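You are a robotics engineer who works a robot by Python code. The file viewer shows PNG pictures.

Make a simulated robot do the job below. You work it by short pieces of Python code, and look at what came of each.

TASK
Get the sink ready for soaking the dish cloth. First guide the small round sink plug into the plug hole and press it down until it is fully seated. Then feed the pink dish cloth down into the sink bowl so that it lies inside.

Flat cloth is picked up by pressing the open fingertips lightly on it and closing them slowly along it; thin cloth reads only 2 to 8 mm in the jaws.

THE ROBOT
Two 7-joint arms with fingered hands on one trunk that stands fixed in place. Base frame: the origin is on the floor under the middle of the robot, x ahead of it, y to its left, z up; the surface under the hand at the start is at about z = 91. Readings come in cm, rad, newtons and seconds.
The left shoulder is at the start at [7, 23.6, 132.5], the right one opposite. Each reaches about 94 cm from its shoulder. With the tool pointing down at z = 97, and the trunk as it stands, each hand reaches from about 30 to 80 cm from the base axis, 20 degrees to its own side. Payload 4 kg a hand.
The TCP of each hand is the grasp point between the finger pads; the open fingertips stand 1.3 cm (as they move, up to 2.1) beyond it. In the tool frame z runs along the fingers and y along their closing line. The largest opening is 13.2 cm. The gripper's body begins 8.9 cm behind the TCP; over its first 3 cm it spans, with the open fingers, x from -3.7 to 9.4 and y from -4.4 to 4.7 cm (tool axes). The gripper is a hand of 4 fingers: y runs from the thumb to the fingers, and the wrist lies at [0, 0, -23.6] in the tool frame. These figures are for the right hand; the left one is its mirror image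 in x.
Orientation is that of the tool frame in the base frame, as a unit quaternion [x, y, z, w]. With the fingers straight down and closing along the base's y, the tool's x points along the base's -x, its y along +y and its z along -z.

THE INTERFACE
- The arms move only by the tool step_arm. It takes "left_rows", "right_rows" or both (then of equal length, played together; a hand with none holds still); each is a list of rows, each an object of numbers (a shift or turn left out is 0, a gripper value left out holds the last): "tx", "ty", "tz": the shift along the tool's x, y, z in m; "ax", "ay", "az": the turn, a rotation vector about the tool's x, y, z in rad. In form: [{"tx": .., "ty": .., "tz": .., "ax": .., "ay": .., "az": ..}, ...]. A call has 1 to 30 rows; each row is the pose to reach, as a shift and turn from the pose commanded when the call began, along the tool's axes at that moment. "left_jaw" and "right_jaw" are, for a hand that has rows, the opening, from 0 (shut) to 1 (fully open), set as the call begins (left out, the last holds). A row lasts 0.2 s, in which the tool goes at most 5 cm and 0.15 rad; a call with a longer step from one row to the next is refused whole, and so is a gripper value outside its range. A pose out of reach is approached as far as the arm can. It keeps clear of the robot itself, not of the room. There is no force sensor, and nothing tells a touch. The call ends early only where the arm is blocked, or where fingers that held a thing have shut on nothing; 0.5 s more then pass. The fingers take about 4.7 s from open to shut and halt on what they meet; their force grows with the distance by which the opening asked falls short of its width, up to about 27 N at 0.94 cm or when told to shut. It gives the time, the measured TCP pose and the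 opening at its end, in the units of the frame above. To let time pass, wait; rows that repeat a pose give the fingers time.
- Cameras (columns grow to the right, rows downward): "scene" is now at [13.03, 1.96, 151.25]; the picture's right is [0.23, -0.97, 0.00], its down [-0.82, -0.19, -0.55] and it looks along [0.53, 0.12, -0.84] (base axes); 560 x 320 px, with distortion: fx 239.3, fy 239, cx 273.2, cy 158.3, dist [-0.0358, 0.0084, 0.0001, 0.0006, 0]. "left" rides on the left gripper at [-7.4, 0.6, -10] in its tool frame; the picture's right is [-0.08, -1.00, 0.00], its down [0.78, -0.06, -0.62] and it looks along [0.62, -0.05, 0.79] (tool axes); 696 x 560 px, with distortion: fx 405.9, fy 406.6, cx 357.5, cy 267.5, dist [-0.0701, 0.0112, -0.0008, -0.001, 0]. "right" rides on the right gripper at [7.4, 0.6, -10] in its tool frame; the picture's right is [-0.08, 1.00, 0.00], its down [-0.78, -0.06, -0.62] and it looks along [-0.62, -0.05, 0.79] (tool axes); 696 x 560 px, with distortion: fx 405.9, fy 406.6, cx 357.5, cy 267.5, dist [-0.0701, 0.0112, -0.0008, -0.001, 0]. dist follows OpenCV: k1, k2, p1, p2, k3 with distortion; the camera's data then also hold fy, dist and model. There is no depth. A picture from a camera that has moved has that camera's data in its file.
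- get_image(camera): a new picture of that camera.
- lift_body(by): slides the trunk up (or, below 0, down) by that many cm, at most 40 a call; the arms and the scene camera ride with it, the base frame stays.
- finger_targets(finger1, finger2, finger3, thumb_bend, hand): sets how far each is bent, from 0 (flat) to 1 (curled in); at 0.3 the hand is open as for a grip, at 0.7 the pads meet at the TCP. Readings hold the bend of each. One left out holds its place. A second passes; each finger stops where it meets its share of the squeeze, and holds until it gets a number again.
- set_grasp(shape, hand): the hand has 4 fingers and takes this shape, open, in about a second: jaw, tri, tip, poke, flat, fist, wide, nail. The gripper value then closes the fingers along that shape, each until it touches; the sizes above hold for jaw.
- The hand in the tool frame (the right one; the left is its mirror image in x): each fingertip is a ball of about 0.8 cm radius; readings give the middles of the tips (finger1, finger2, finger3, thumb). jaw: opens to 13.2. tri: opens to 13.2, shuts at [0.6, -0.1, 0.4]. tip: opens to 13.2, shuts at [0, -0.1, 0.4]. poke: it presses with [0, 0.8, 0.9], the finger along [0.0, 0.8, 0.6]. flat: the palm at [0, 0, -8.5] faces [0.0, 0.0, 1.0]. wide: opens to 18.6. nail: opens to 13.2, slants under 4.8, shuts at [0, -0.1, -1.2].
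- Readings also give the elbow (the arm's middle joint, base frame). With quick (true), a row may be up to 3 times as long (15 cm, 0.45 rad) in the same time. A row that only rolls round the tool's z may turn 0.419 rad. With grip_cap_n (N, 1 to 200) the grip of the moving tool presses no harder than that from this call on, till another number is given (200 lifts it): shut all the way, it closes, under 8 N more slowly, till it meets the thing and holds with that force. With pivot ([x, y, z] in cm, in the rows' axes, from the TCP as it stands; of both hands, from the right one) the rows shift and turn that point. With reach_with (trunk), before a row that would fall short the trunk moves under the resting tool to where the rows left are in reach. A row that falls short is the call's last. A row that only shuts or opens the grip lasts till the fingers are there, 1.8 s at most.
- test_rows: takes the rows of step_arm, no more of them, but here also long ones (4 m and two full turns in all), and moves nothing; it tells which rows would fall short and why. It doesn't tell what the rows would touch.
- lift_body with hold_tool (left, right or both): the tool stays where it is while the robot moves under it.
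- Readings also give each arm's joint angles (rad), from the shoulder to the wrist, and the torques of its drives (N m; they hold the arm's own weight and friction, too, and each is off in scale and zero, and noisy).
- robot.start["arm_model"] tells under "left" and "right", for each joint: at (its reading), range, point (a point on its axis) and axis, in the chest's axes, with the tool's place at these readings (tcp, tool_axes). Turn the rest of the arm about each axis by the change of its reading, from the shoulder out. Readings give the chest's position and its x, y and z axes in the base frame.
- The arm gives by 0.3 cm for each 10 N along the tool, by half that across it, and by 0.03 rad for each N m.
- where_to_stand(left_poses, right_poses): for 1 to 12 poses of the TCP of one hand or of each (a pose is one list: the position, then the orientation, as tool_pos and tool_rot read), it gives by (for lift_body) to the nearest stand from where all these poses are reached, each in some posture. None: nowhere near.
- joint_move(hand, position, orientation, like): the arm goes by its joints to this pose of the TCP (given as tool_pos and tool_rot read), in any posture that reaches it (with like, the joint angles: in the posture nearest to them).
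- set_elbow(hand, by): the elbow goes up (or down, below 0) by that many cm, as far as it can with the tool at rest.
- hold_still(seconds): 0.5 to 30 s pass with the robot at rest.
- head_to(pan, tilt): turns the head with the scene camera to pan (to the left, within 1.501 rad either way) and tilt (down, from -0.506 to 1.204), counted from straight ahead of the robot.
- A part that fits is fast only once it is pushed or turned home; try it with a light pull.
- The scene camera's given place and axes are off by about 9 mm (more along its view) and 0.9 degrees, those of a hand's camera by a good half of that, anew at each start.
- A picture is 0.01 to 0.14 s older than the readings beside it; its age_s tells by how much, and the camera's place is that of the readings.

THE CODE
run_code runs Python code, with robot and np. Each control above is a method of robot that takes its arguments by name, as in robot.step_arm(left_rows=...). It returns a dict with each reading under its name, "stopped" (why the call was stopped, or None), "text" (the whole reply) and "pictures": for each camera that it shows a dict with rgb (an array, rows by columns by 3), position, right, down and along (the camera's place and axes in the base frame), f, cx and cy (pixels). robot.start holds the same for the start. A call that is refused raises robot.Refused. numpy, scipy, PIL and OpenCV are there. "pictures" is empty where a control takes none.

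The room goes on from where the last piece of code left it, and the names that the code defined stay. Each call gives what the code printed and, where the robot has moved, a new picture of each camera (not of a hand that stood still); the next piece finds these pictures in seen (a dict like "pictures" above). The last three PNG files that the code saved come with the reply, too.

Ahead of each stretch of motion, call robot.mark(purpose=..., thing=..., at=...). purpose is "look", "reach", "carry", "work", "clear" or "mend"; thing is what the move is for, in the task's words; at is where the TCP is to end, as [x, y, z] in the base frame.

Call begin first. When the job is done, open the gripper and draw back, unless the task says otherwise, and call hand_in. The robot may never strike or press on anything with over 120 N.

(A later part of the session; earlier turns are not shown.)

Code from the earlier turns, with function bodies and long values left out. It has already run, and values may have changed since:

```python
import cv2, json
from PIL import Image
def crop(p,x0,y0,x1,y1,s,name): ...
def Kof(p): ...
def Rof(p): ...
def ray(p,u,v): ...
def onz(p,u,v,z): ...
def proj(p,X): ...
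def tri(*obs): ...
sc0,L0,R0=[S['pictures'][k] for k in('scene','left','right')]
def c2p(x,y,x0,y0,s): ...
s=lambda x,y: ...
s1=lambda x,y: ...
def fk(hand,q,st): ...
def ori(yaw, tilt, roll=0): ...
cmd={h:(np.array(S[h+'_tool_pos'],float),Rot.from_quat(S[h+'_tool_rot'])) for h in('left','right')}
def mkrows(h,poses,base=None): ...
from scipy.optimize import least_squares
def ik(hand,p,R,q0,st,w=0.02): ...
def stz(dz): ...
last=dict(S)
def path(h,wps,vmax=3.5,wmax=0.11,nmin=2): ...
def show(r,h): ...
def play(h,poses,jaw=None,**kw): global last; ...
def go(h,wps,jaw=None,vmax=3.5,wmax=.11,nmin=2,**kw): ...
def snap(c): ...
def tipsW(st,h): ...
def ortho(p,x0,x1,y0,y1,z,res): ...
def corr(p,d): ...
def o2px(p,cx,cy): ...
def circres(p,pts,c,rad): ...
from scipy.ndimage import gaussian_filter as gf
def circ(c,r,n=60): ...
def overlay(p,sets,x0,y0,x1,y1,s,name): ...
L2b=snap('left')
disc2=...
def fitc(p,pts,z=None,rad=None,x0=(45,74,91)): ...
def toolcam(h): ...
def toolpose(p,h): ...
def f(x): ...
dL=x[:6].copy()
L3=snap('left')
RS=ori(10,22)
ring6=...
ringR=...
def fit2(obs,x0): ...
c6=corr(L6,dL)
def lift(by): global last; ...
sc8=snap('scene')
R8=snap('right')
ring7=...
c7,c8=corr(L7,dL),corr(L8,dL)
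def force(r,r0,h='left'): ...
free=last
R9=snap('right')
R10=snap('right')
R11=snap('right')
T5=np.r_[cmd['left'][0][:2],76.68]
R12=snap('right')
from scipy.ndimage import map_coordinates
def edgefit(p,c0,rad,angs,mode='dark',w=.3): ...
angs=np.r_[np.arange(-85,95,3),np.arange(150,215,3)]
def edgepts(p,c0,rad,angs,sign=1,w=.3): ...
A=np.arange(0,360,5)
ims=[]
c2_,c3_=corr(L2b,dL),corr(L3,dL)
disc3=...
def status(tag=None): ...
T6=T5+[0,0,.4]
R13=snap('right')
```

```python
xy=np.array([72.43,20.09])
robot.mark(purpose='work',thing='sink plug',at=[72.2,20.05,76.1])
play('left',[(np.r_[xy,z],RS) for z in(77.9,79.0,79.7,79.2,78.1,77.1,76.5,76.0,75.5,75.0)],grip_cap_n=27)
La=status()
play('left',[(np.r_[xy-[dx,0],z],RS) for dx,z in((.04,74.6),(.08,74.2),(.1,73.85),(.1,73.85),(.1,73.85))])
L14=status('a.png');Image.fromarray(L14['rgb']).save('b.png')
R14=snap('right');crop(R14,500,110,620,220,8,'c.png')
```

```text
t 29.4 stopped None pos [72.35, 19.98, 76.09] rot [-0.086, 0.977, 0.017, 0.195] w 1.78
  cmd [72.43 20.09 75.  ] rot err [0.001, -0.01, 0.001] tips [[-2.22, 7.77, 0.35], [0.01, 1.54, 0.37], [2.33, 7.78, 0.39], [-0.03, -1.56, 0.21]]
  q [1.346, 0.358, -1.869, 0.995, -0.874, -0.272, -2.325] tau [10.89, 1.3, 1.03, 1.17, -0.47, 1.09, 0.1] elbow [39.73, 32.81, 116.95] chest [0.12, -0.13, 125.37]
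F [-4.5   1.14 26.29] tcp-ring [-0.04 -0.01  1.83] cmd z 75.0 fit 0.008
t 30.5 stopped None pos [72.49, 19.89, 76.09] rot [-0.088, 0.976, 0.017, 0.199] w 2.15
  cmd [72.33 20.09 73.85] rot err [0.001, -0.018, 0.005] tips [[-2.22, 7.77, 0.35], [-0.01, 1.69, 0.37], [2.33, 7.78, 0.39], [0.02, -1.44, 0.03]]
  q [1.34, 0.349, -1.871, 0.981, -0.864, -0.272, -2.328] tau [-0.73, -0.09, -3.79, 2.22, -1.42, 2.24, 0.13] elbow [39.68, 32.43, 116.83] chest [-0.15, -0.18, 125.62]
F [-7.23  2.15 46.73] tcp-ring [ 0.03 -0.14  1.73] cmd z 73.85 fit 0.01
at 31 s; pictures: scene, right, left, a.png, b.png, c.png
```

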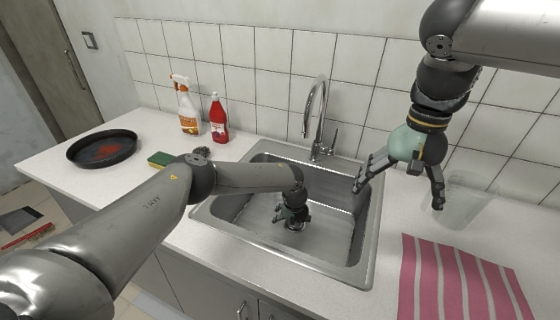

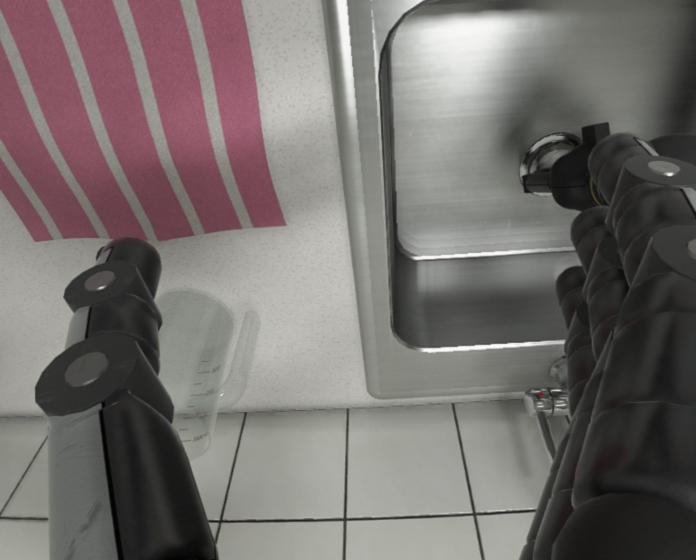

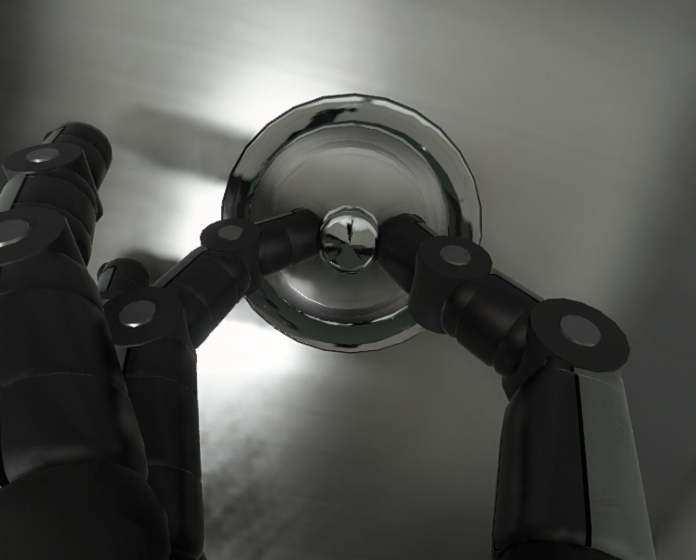

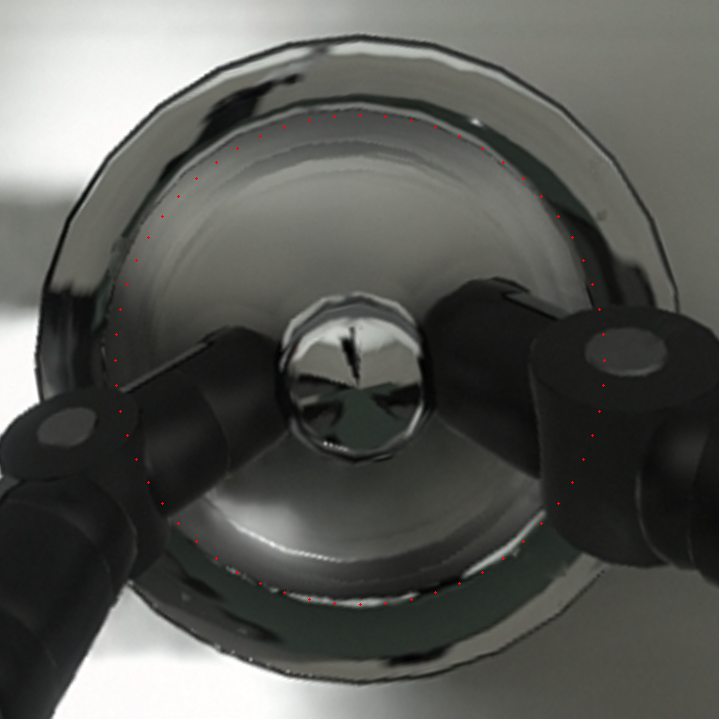

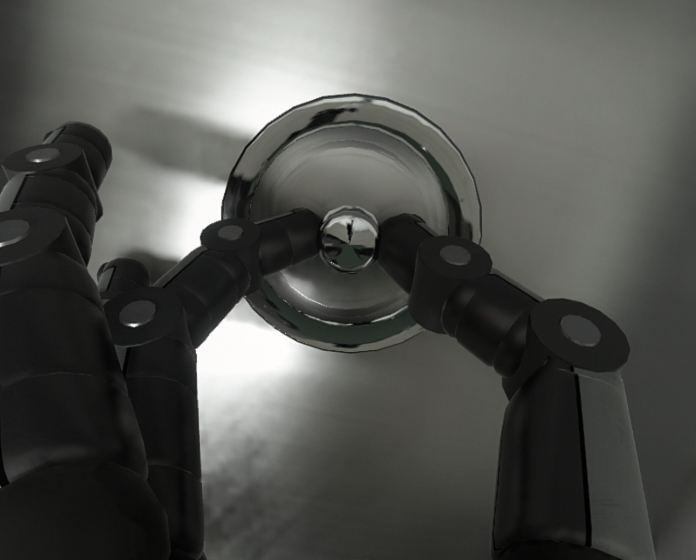

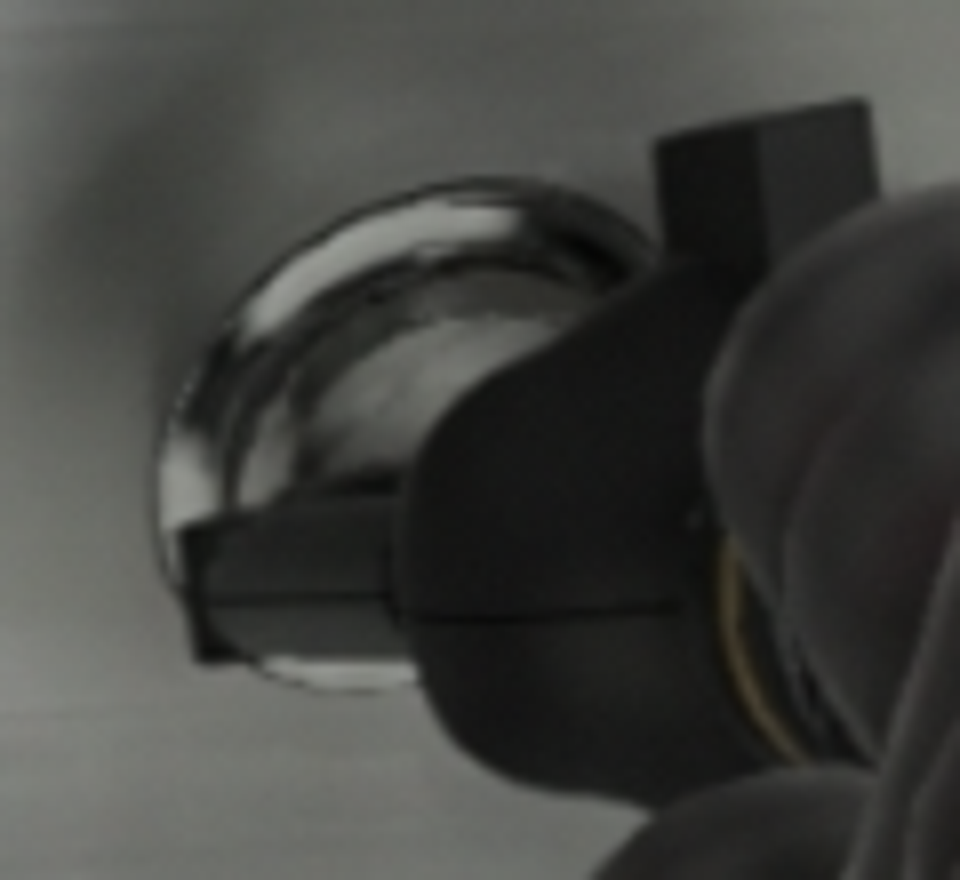

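```python
robot.mark(purpose='work',thing='sink plug',at=[72.2,20.05,76.4])
play('left',[(np.r_[xy-[dx,0],z],RS) for dx,z in((.08,74.5),(.04,75.3),(0,75.95),(0,76.3))])
L15=status('a.png');R15=snap('right')
play('left',[(np.r_[xy,z],RS) for z in(76.43,76.55)])
L16=status('b.png');R16=snap('right')
ims=[ortho(p,66.5,78.5,14.2,26.2,74.3,.025)[:479,:479] for p in (R10,R11,R12,R14,R15,R16)]
Image.fromarray(np.vstack([np.hstack(ims[:3]),np.hstack(ims[3:])])).save('c.png')
```

```text
t 31.8 stopped None pos [72.19, 20.08, 76.17] rot [-0.086, 0.978, 0.018, 0.19] w 1.82
  cmd [72.43 20.09 76.3 ] rot err [0.002, 0.0, 0.001] tips [[-2.22, 7.77, 0.35], [0.07, 1.64, 0.42], [2.33, 7.78, 0.39], [0.06, -1.42, 0.21]]
  q [1.356, 0.367, -1.868, 1.021, -0.89, -0.274, -2.314] tau [24.33, 2.39, 5.62, 0.57, 0.09, -0.19, 0.12] elbow [39.45, 33.32, 117.38] chest [0.59, 0.05, 125.5]
F [ 0.36 -0.48  2.52] tcp-ring [-0.14 -0.02  1.95] cmd z 76.3 fit 0.008
t 32.6 stopped None pos [72.27, 20.08, 76.45] rot [-0.086, 0.978, 0.016, 0.189] w 1.71
  cmd [72.43 20.09 76.55] rot err [-0.002, 0.002, 0.001] tips [[-2.22, 7.77, 0.35], [0.06, 1.55, 0.44], [2.33, 7.78, 0.39], [0.06, -1.42, 0.21]]
  q [1.36, 0.37, -1.864, 1.028, -0.897, -0.274, -2.311] tau [25.95, 2.5, 6.39, 0.0, 0.45, -0.36, 0.05] elbow [39.54, 33.45, 117.75] chest [0.6, 0.07, 125.51]
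F [-0.71 -0.53  0.73] tcp-ring [-0.2  -0.03  2.2 ] cmd z 76.55 fit 0.009
at 33 s; pictures: scene, right, left, a.png, b.png, c.png
```

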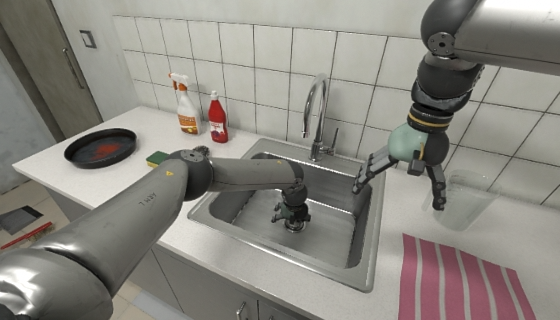

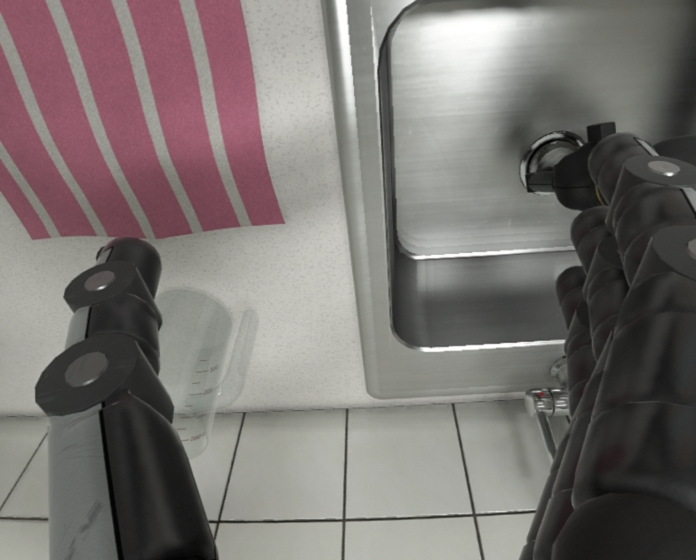

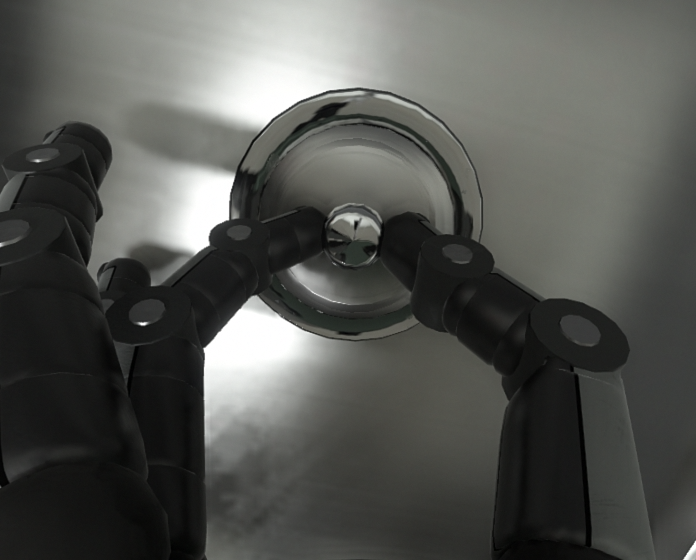

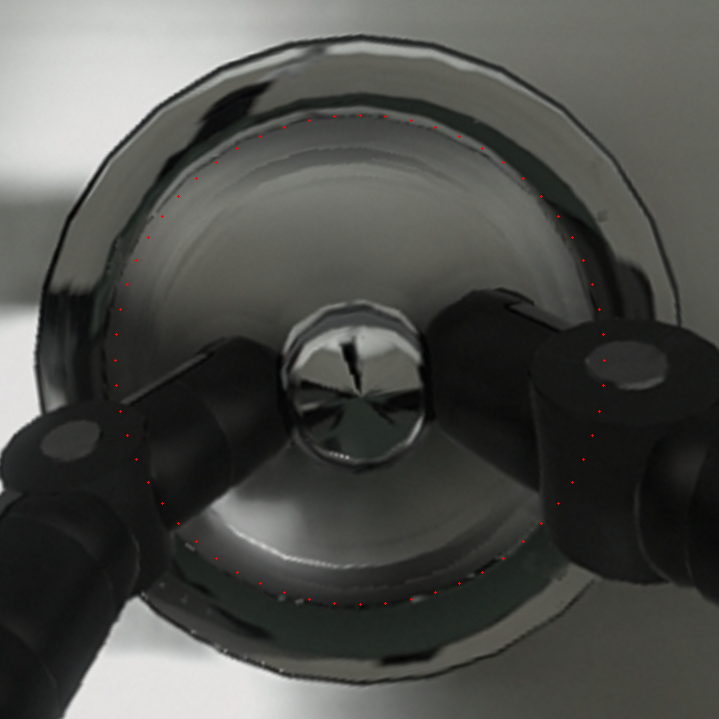

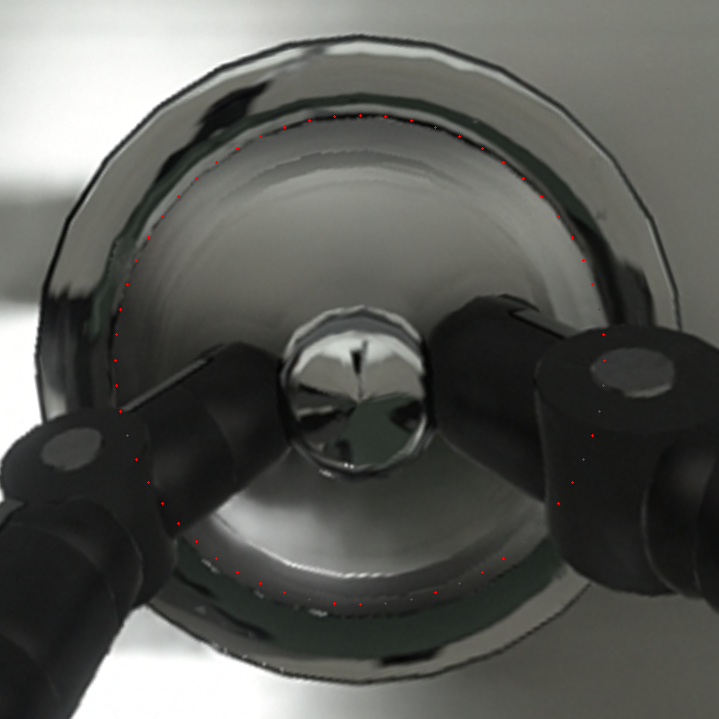

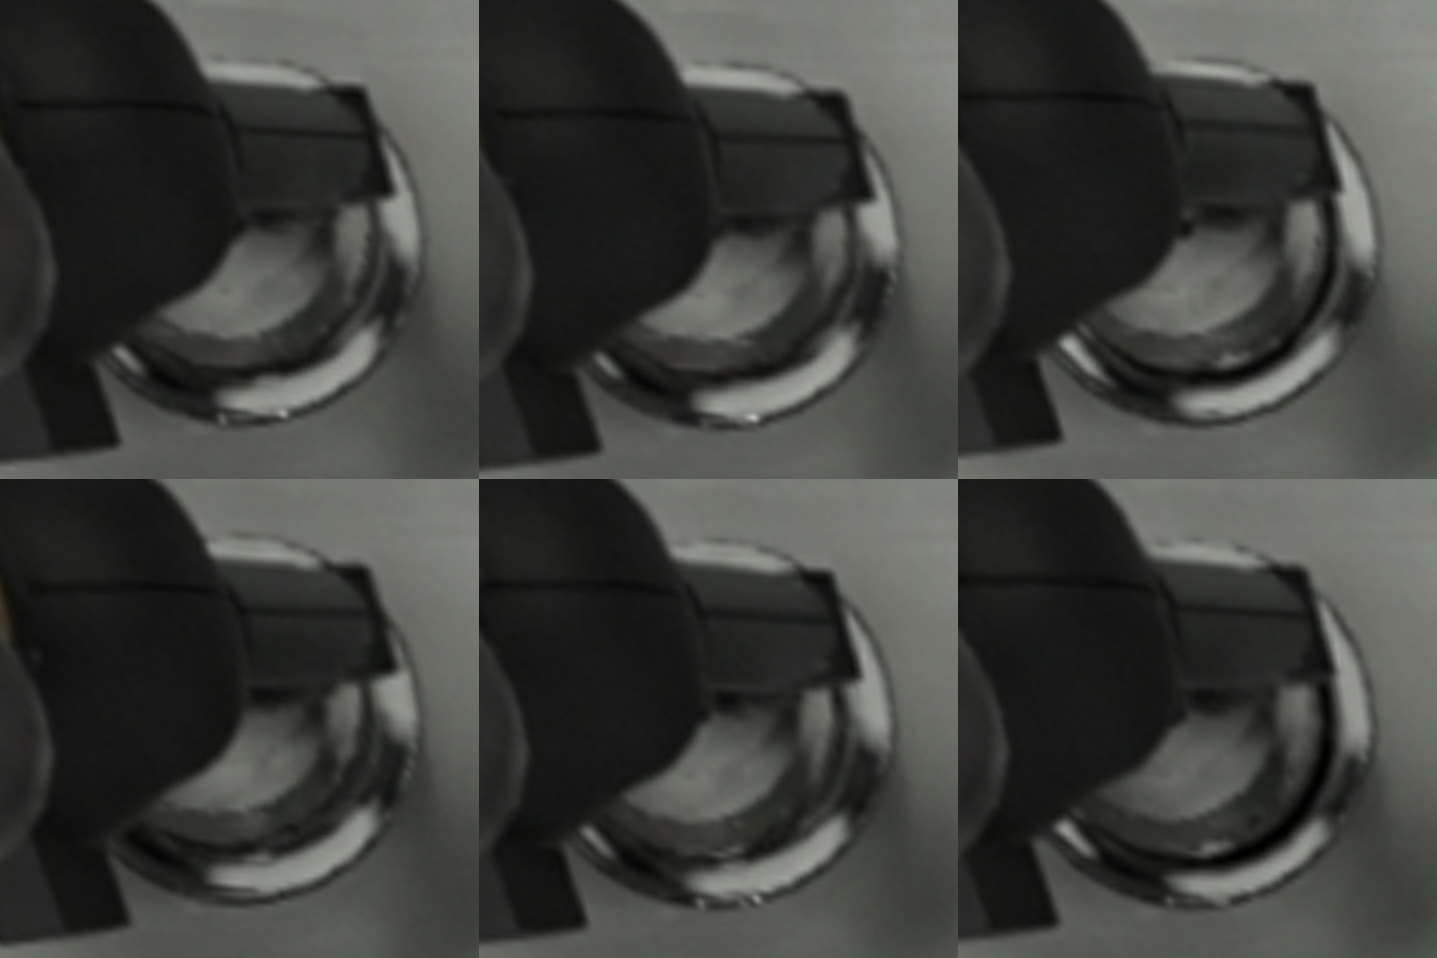

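```python
xy=np.array([72.43,20.03])
robot.mark(purpose='work',thing='sink plug',at=[72.2,20.0,76.1])
play('left',[(np.r_[xy,z],RS) for z in(77.4,79.0,80.2,79.6,78.3,77.1,76.5,76.0)]+[(np.r_[xy-[dx,0],z],RS) for dx,z in((.04,75.5),(.08,75.0),(.1,74.6),(.1,74.6))],grip_cap_n=22)
L17=status('a.png')
R17=snap('right');crop(R17,500,110,620,220,8,'c.png')
```

```text
t 35.3 stopped None pos [72.1, 19.69, 76.05] rot [-0.087, 0.977, 0.016, 0.196] w 1.95
  cmd [72.33 20.03 74.6 ] rot err [-0.001, -0.012, 0.003] tips [[-2.22, 7.77, 0.35], [0.04, 1.68, 0.44], [2.33, 7.78, 0.39], [0.06, -1.42, 0.21]]
  q [1.344, 0.353, -1.871, 0.995, -0.871, -0.272, -2.321] tau [5.67, 1.2, -2.03, 1.1, -0.92, 1.15, 0.16] elbow [39.49, 32.69, 116.9] chest [-0.07, -0.11, 125.5]
F [-7.03  0.39 37.01] tcp-ring [-0.16 -0.32  1.79] cmd z 74.6 fit 0.009
at 35 s; pictures: scene, left, a.png, c.png
```

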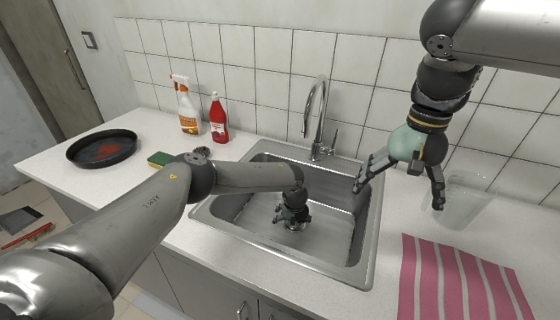

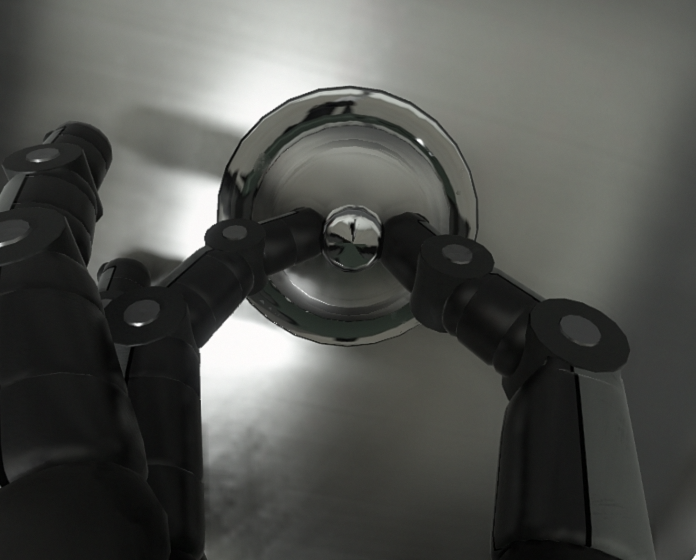

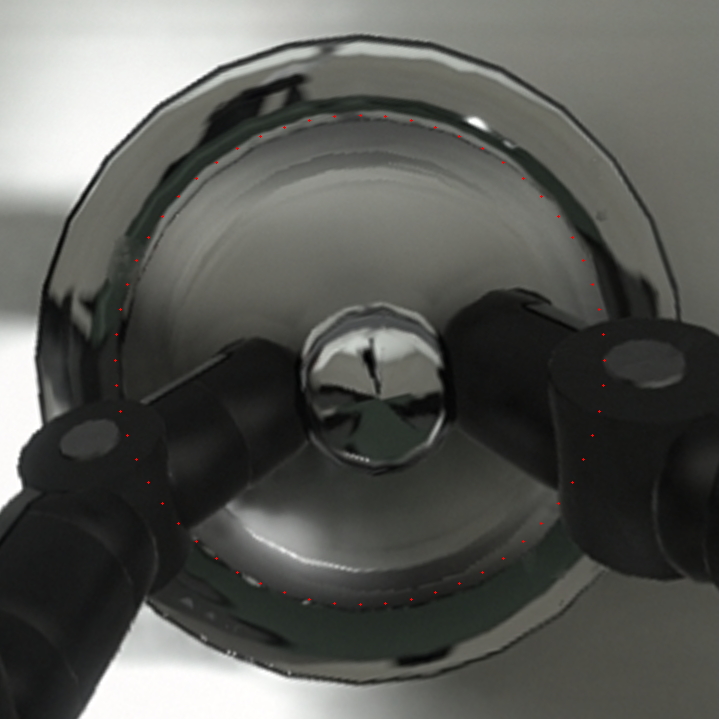

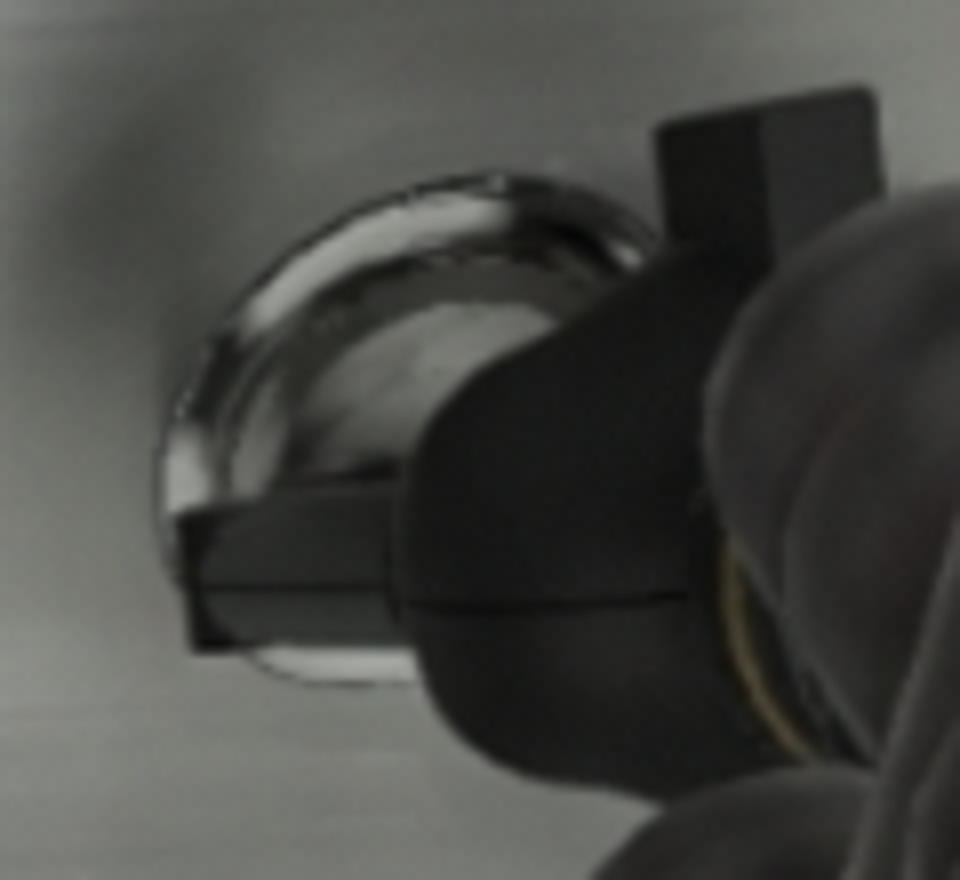

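```python
xy=np.array([72.45,20.07])
robot.mark(purpose='clear',thing='sink plug',at=[72.2,20.05,76.2])
play('left',[(np.r_[xy-[dx,0],z],RS) for dx,z in((.06,75.2),(.02,75.85),(0,76.22))])
L18=status('a.png')
play('left',[cmd['left']],jaw=.29)
L19=status('b.png')
R19=snap('right');crop(R19,500,110,620,220,8,'c.png')
```

```text
t 36.2 stopped None pos [72.33, 19.95, 76.07] rot [-0.086, 0.978, 0.017, 0.188] w 1.84
  cmd [72.45 20.07 76.22] rot err [0.0, 0.004, 0.001] tips [[-2.22, 7.77, 0.35], [-0.01, 1.59, 0.37], [2.33, 7.78, 0.39], [0.06, -1.42, 0.21]]
  q [1.356, 0.36, -1.869, 1.007, -0.888, -0.267, -2.316] tau [24.39, 3.19, 5.37, -0.08, 0.25, -0.43, 0.09] elbow [39.64, 33.09, 117.24] chest [0.55, -0.06, 125.35]
F [-1.32 -1.22  3.74] tcp-ring [ 0.02 -0.11  1.92] cmd z 76.22 fit 0.008
t 37.9 stopped None pos [72.32, 20.02, 76.06] rot [-0.086, 0.978, 0.017, 0.188] w 3.62
  cmd [72.45 20.07 76.22] rot err [0.0, 0.004, 0.001] tips [[-2.22, 9.88, -0.88], [0.0, 2.11, 0.42], [2.22, 9.97, -1.01], [-0.05, -2.94, 0.35]]
  q [1.354, 0.361, -1.869, 1.009, -0.887, -0.267, -2.318] tau [24.88, 1.84, 5.81, -0.14, 0.41, -0.36, 0.01] elbow [39.64, 33.09, 117.24] chest [0.58, -0.04, 125.37]
F [-1.52 -0.52  3.14] tcp-ring [-0.04 -0.03  1.8 ] cmd z 76.22 fit 0.007
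at 38 s; pictures: scene, left, a.png, b.png, c.png
```

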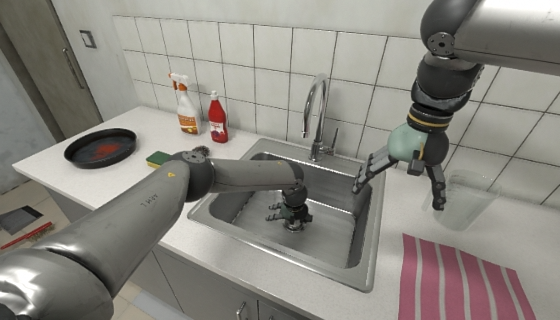

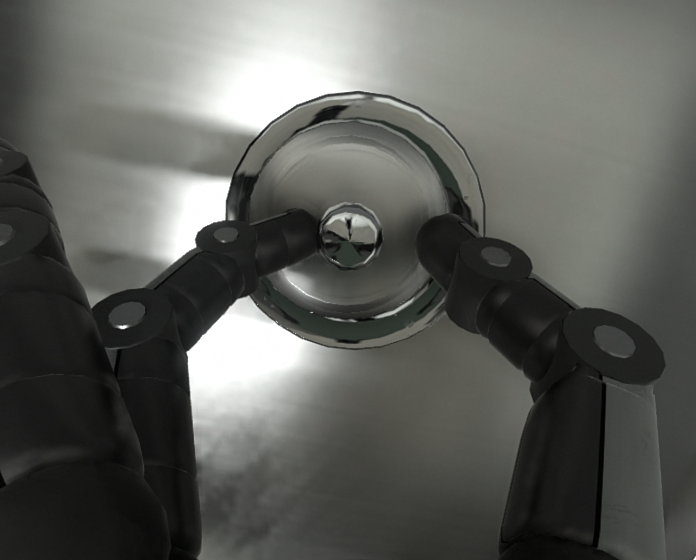

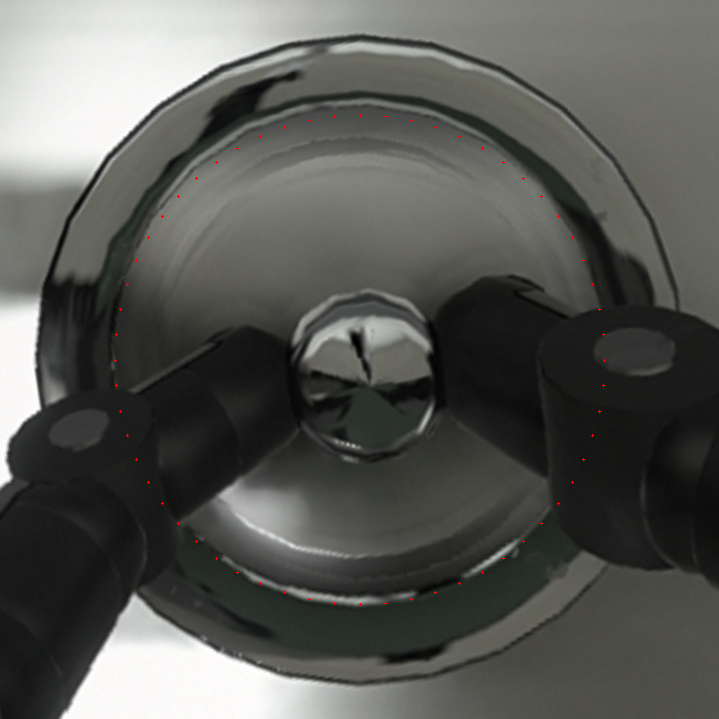

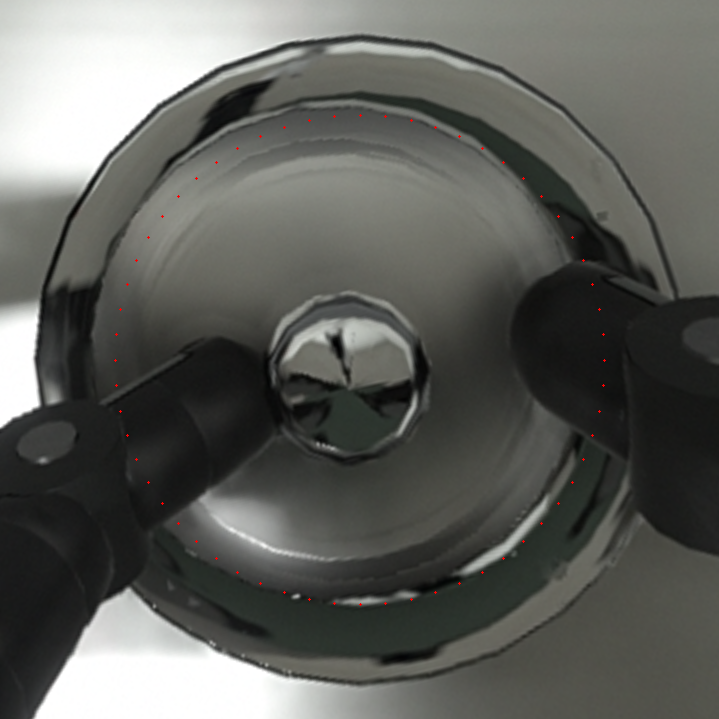

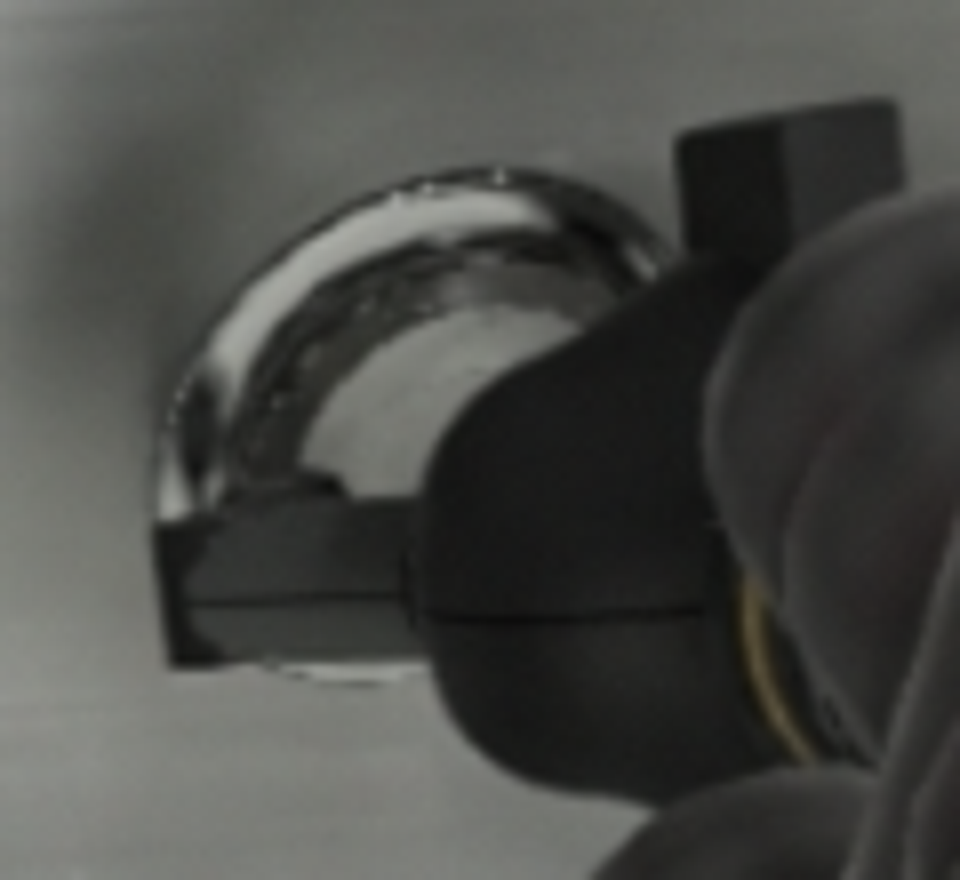

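```python
robot.mark(purpose='mend',thing='sink plug',at=[72.15,20.05,76.45])
play('left',[(np.r_[72.43,20.09,76.56],RS)])
L20=status('a.png')
play('left',[cmd['left']],jaw=0,grip_cap_n=20)
L21=status('b.png')
R21=snap('right');crop(R21,500,110,620,220,8,'c.png')
```

```text
t 38.6 stopped None pos [72.18, 20.1, 76.48] rot [-0.086, 0.978, 0.017, 0.188] w 4.01
  cmd [72.43 20.09 76.56] rot err [0.0, 0.004, 0.001] tips [[-2.23, 9.86, -0.79], [-0.08, 2.94, 0.48], [2.33, 10.16, -1.19], [0.06, -2.95, 0.45]]
  q [1.36, 0.37, -1.868, 1.025, -0.894, -0.272, -2.313] tau [25.86, 2.48, 6.48, 0.17, 0.27, -0.42, 0.11] elbow [39.43, 33.23, 117.5] chest [0.59, -0.04, 125.37]
F [ 0.16 -0.7  -0.13] tcp-ring [-0.11  0.03  2.15] cmd z 76.56 fit 0.008
t 40.5 stopped None pos [72.18, 20.1, 76.48] rot [-0.086, 0.978, 0.017, 0.188] w 1.58
  cmd [72.43 20.09 76.56] rot err [0.0, 0.004, 0.001] tips [[-2.34, 8.94, -0.22], [-0.06, 1.45, 0.45], [2.29, 9.1, -0.29], [-0.01, -1.55, 0.28]]
  q [1.36, 0.368, -1.868, 1.023, -0.894, -0.272, -2.313] tau [25.55, 1.83, 6.25, -0.02, 0.44, -0.34, 0.07] elbow [39.43, 33.23, 117.5] chest [0.58, -0.04, 125.38]
F [-0.94 -0.34  1.54] tcp-ring [-0.12  0.03  2.16] cmd z 76.56 fit 0.007
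at 41 s; pictures: scene, left, a.png, b.png, c.png
```

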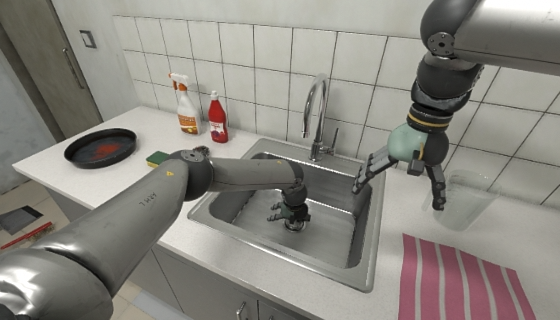

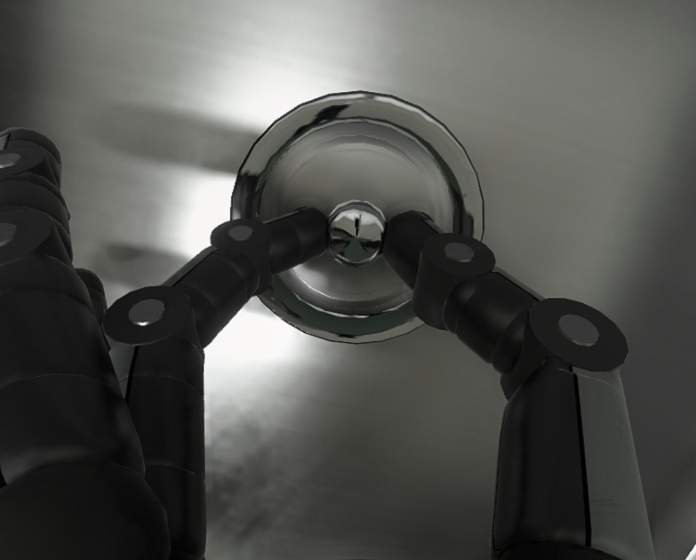

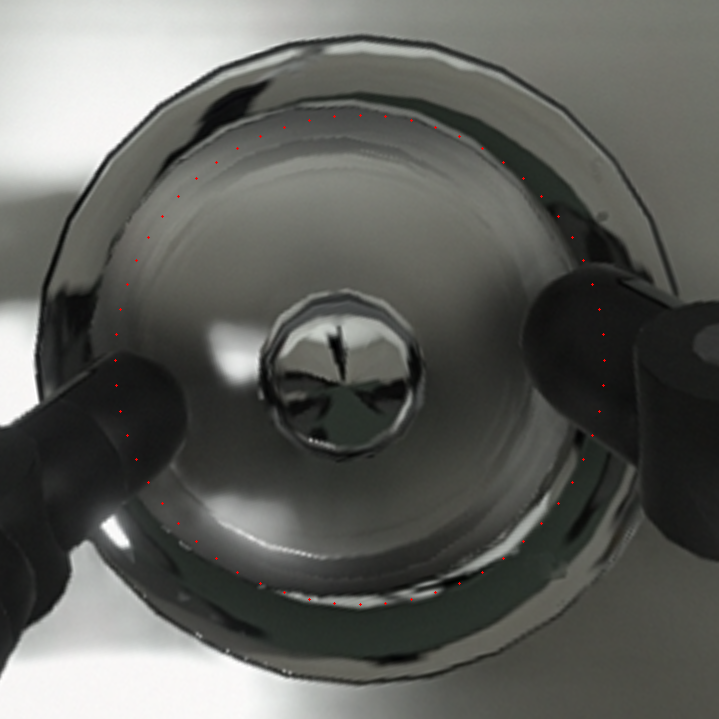

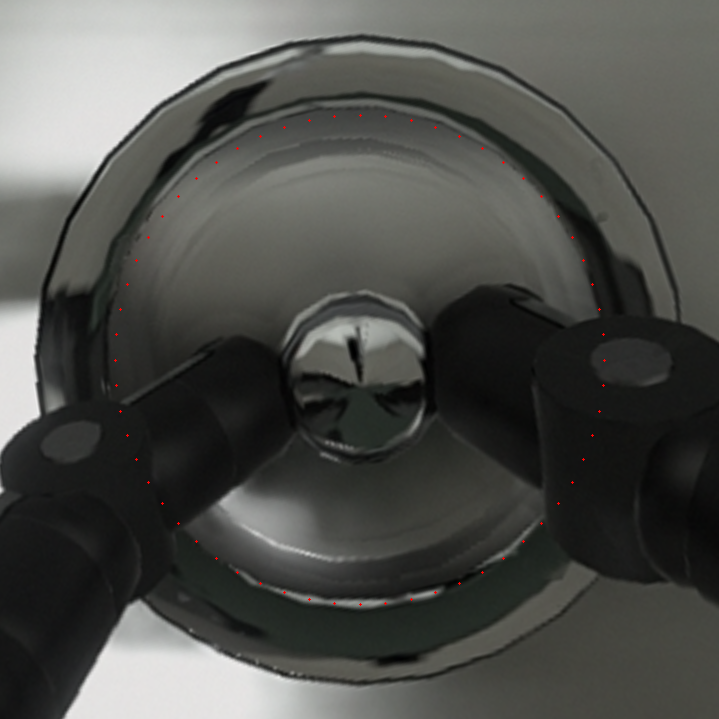

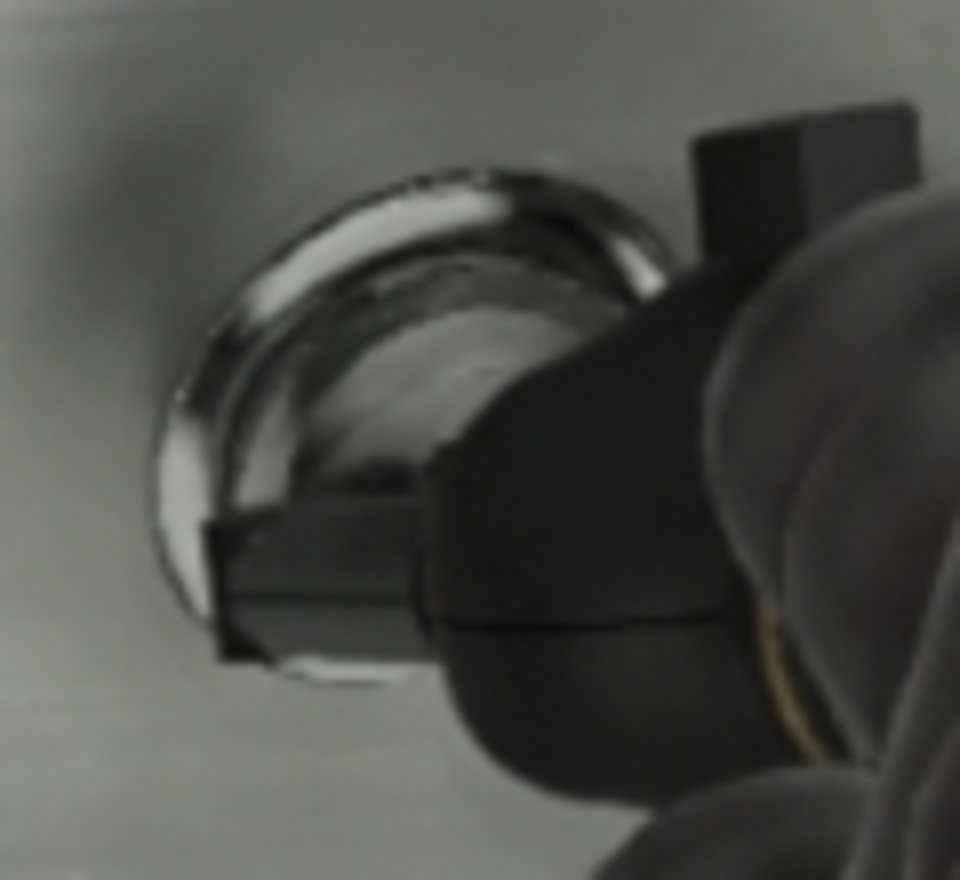

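```python
robot.mark(purpose='mend',thing='sink plug',at=[72.1,20.0,76.4])
play('left',[(np.r_[72.31,20.02,76.48],RS)])
L22=status('a.png')
play('left',[cmd['left']],jaw=.235)
L23=status('b.png')
R23=snap('right');crop(R23,500,110,620,220,8,'c.png')
```

```text
t 41.2 stopped None pos [72.1, 19.99, 76.43] rot [-0.085, 0.978, 0.016, 0.189] w 1.58
  cmd [72.31 20.02 76.48] rot err [-0.001, 0.002, -0.001] tips [[-2.3, 8.36, 0.06], [-0.06, 1.45, 0.45], [2.31, 8.12, 0.14], [-0.01, -1.55, 0.28]]
  q [1.36, 0.374, -1.868, 1.031, -0.894, -0.276, -2.309] tau [24.97, 2.26, 5.72, 0.2, 0.23, -0.37, 0.1] elbow [39.13, 33.52, 117.39] chest [0.58, -0.04, 125.38]
F [-0.45 -0.73  2.25] tcp-ring [-0.23  0.02  2.14] cmd z 76.48 fit 0.009
t 43.0 stopped None pos [72.08, 20.0, 76.4] rot [-0.086, 0.978, 0.017, 0.189] w 3.19
  cmd [72.31 20.02 76.48] rot err [0.0, 0.002, 0.001] tips [[-2.28, 10.22, -1.15], [0.02, 2.47, 0.51], [2.31, 10.23, -1.19], [-0.04, -2.54, 0.28]]
  q [1.36, 0.374, -1.868, 1.031, -0.894, -0.276, -2.309] tau [25.4, 1.81, 6.42, 0.2, 0.32, -0.34, 0.04] elbow [39.13, 33.52, 117.39] chest [0.58, -0.04, 125.38]
F [-0.19 -0.3   0.84] tcp-ring [-0.25  0.03  2.11] cmd z 76.48 fit 0.008
at 43 s; pictures: scene, left, a.png, b.png, c.png
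```

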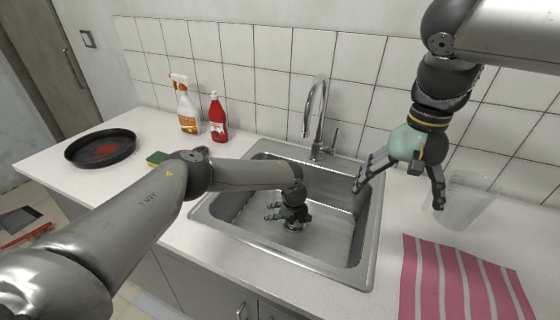

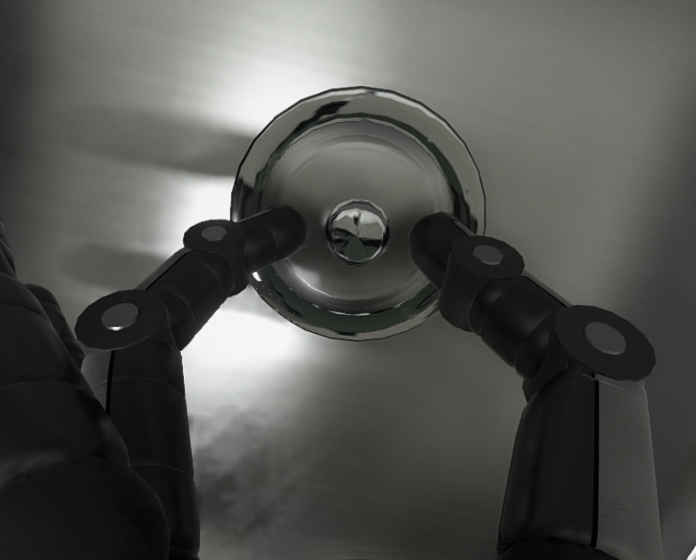

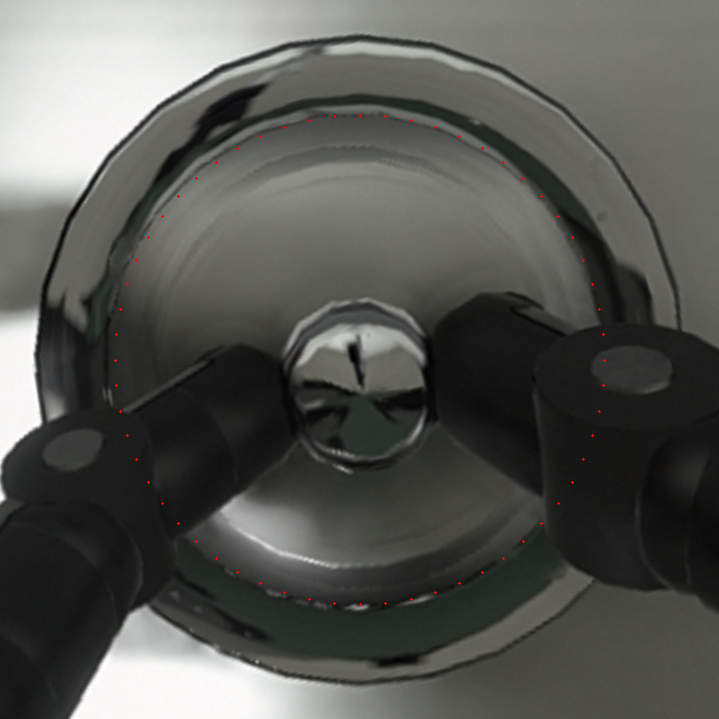

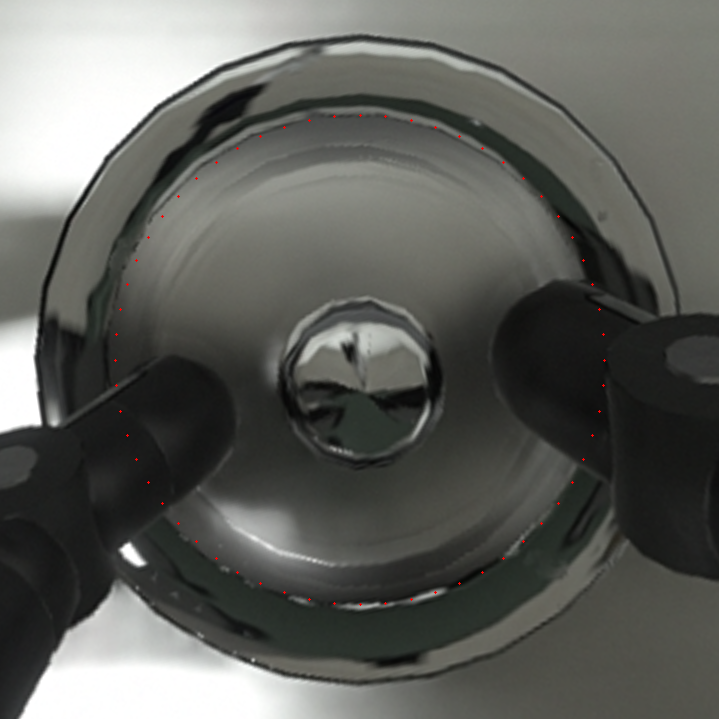

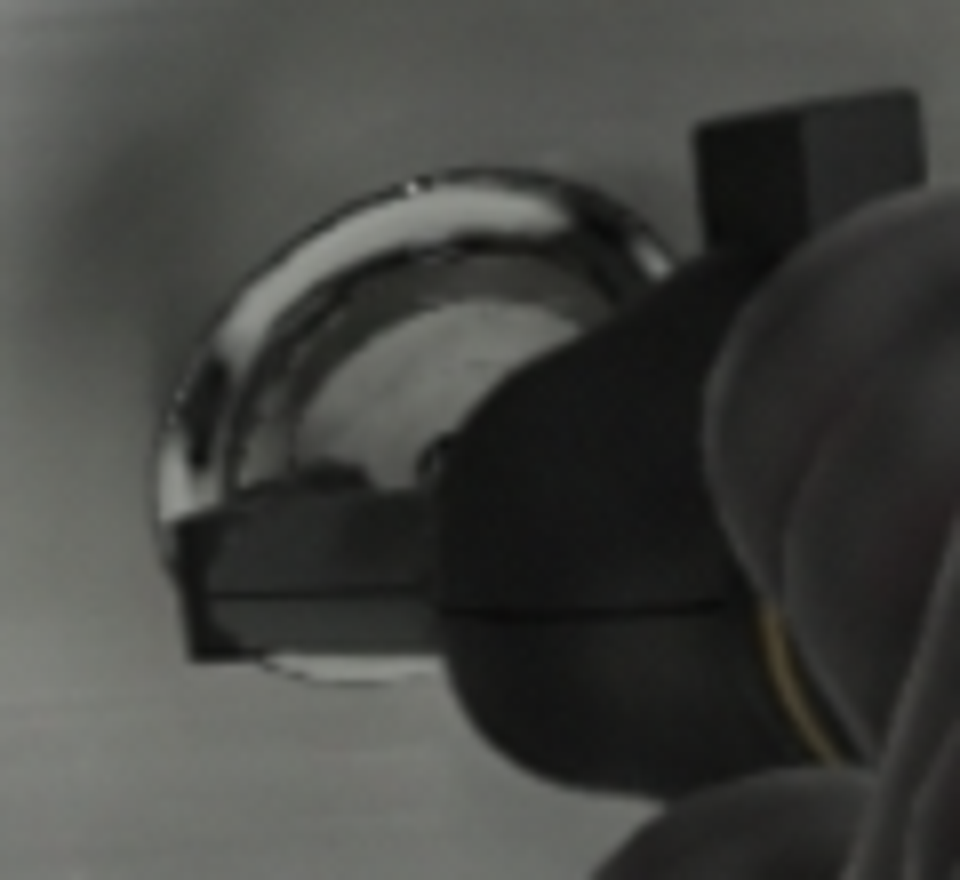

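```python
robot.mark(purpose='work',thing='sink plug',at=[72.1,20.0,75.8])
play('left',[(np.r_[72.33,20.02,z],RS) for z in(76.1,75.7,75.3,75.0)])
L24=status('a.png')
robot.mark(purpose='clear',thing='sink plug',at=[72.1,20.0,79])
play('left',[(np.r_[72.33,20.02,z],RS) for z in(75.6,76.4,77.6,79.0)])
L25=status('b.png')
R25=snap('right');crop(R25,500,110,620,220,8,'c.png')
```

```text
t 44.2 stopped None pos [72.3, 19.69, 76.01] rot [-0.086, 0.977, 0.011, 0.194] w 3.19
  cmd [72.33 20.02 75.  ] rot err [-0.01, -0.009, -0.001] tips [[-2.28, 9.63, -0.73], [0.02, 2.01, 0.45], [2.34, 9.06, -0.35], [0.03, -2.09, 0.2]]
  q [1.347, 0.358, -1.869, 1.002, -0.871, -0.267, -2.321] tau [11.2, 3.73, -0.31, 0.51, -1.2, 0.43, 0.01] elbow [39.53, 32.81, 117.13] chest [0.24, 0.02, 125.52]
F [-3.36 -1.87 25.48] tcp-ring [-0.08 -0.33  1.77] cmd z 75.0 fit 0.008
t 45.5 stopped None pos [72.19, 20.06, 78.83] rot [-0.087, 0.978, 0.018, 0.189] w 3.06
  cmd [72.33 20.02 79.  ] rot err [0.002, 0.002, 0.003] tips [[-2.33, 9.85, -0.97], [-0.02, 2.24, 0.44], [2.34, 10.17, -1.21], [0.0, -2.5, 0.32]]
  q [1.4, 0.393, -1.852, 1.079, -0.941, -0.278, -2.286] tau [25.34, 1.51, 6.6, 0.1, 0.33, -0.26, 0.02] elbow [39.55, 34.16, 118.93] chest [0.43, 0.03, 125.44]
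F [-0.14 -0.11  0.74] tcp-ring [-0.15 -0.02  4.51] cmd z 79.0 fit 0.009
at 45 s; pictures: scene, left, a.png, b.png, c.png
```

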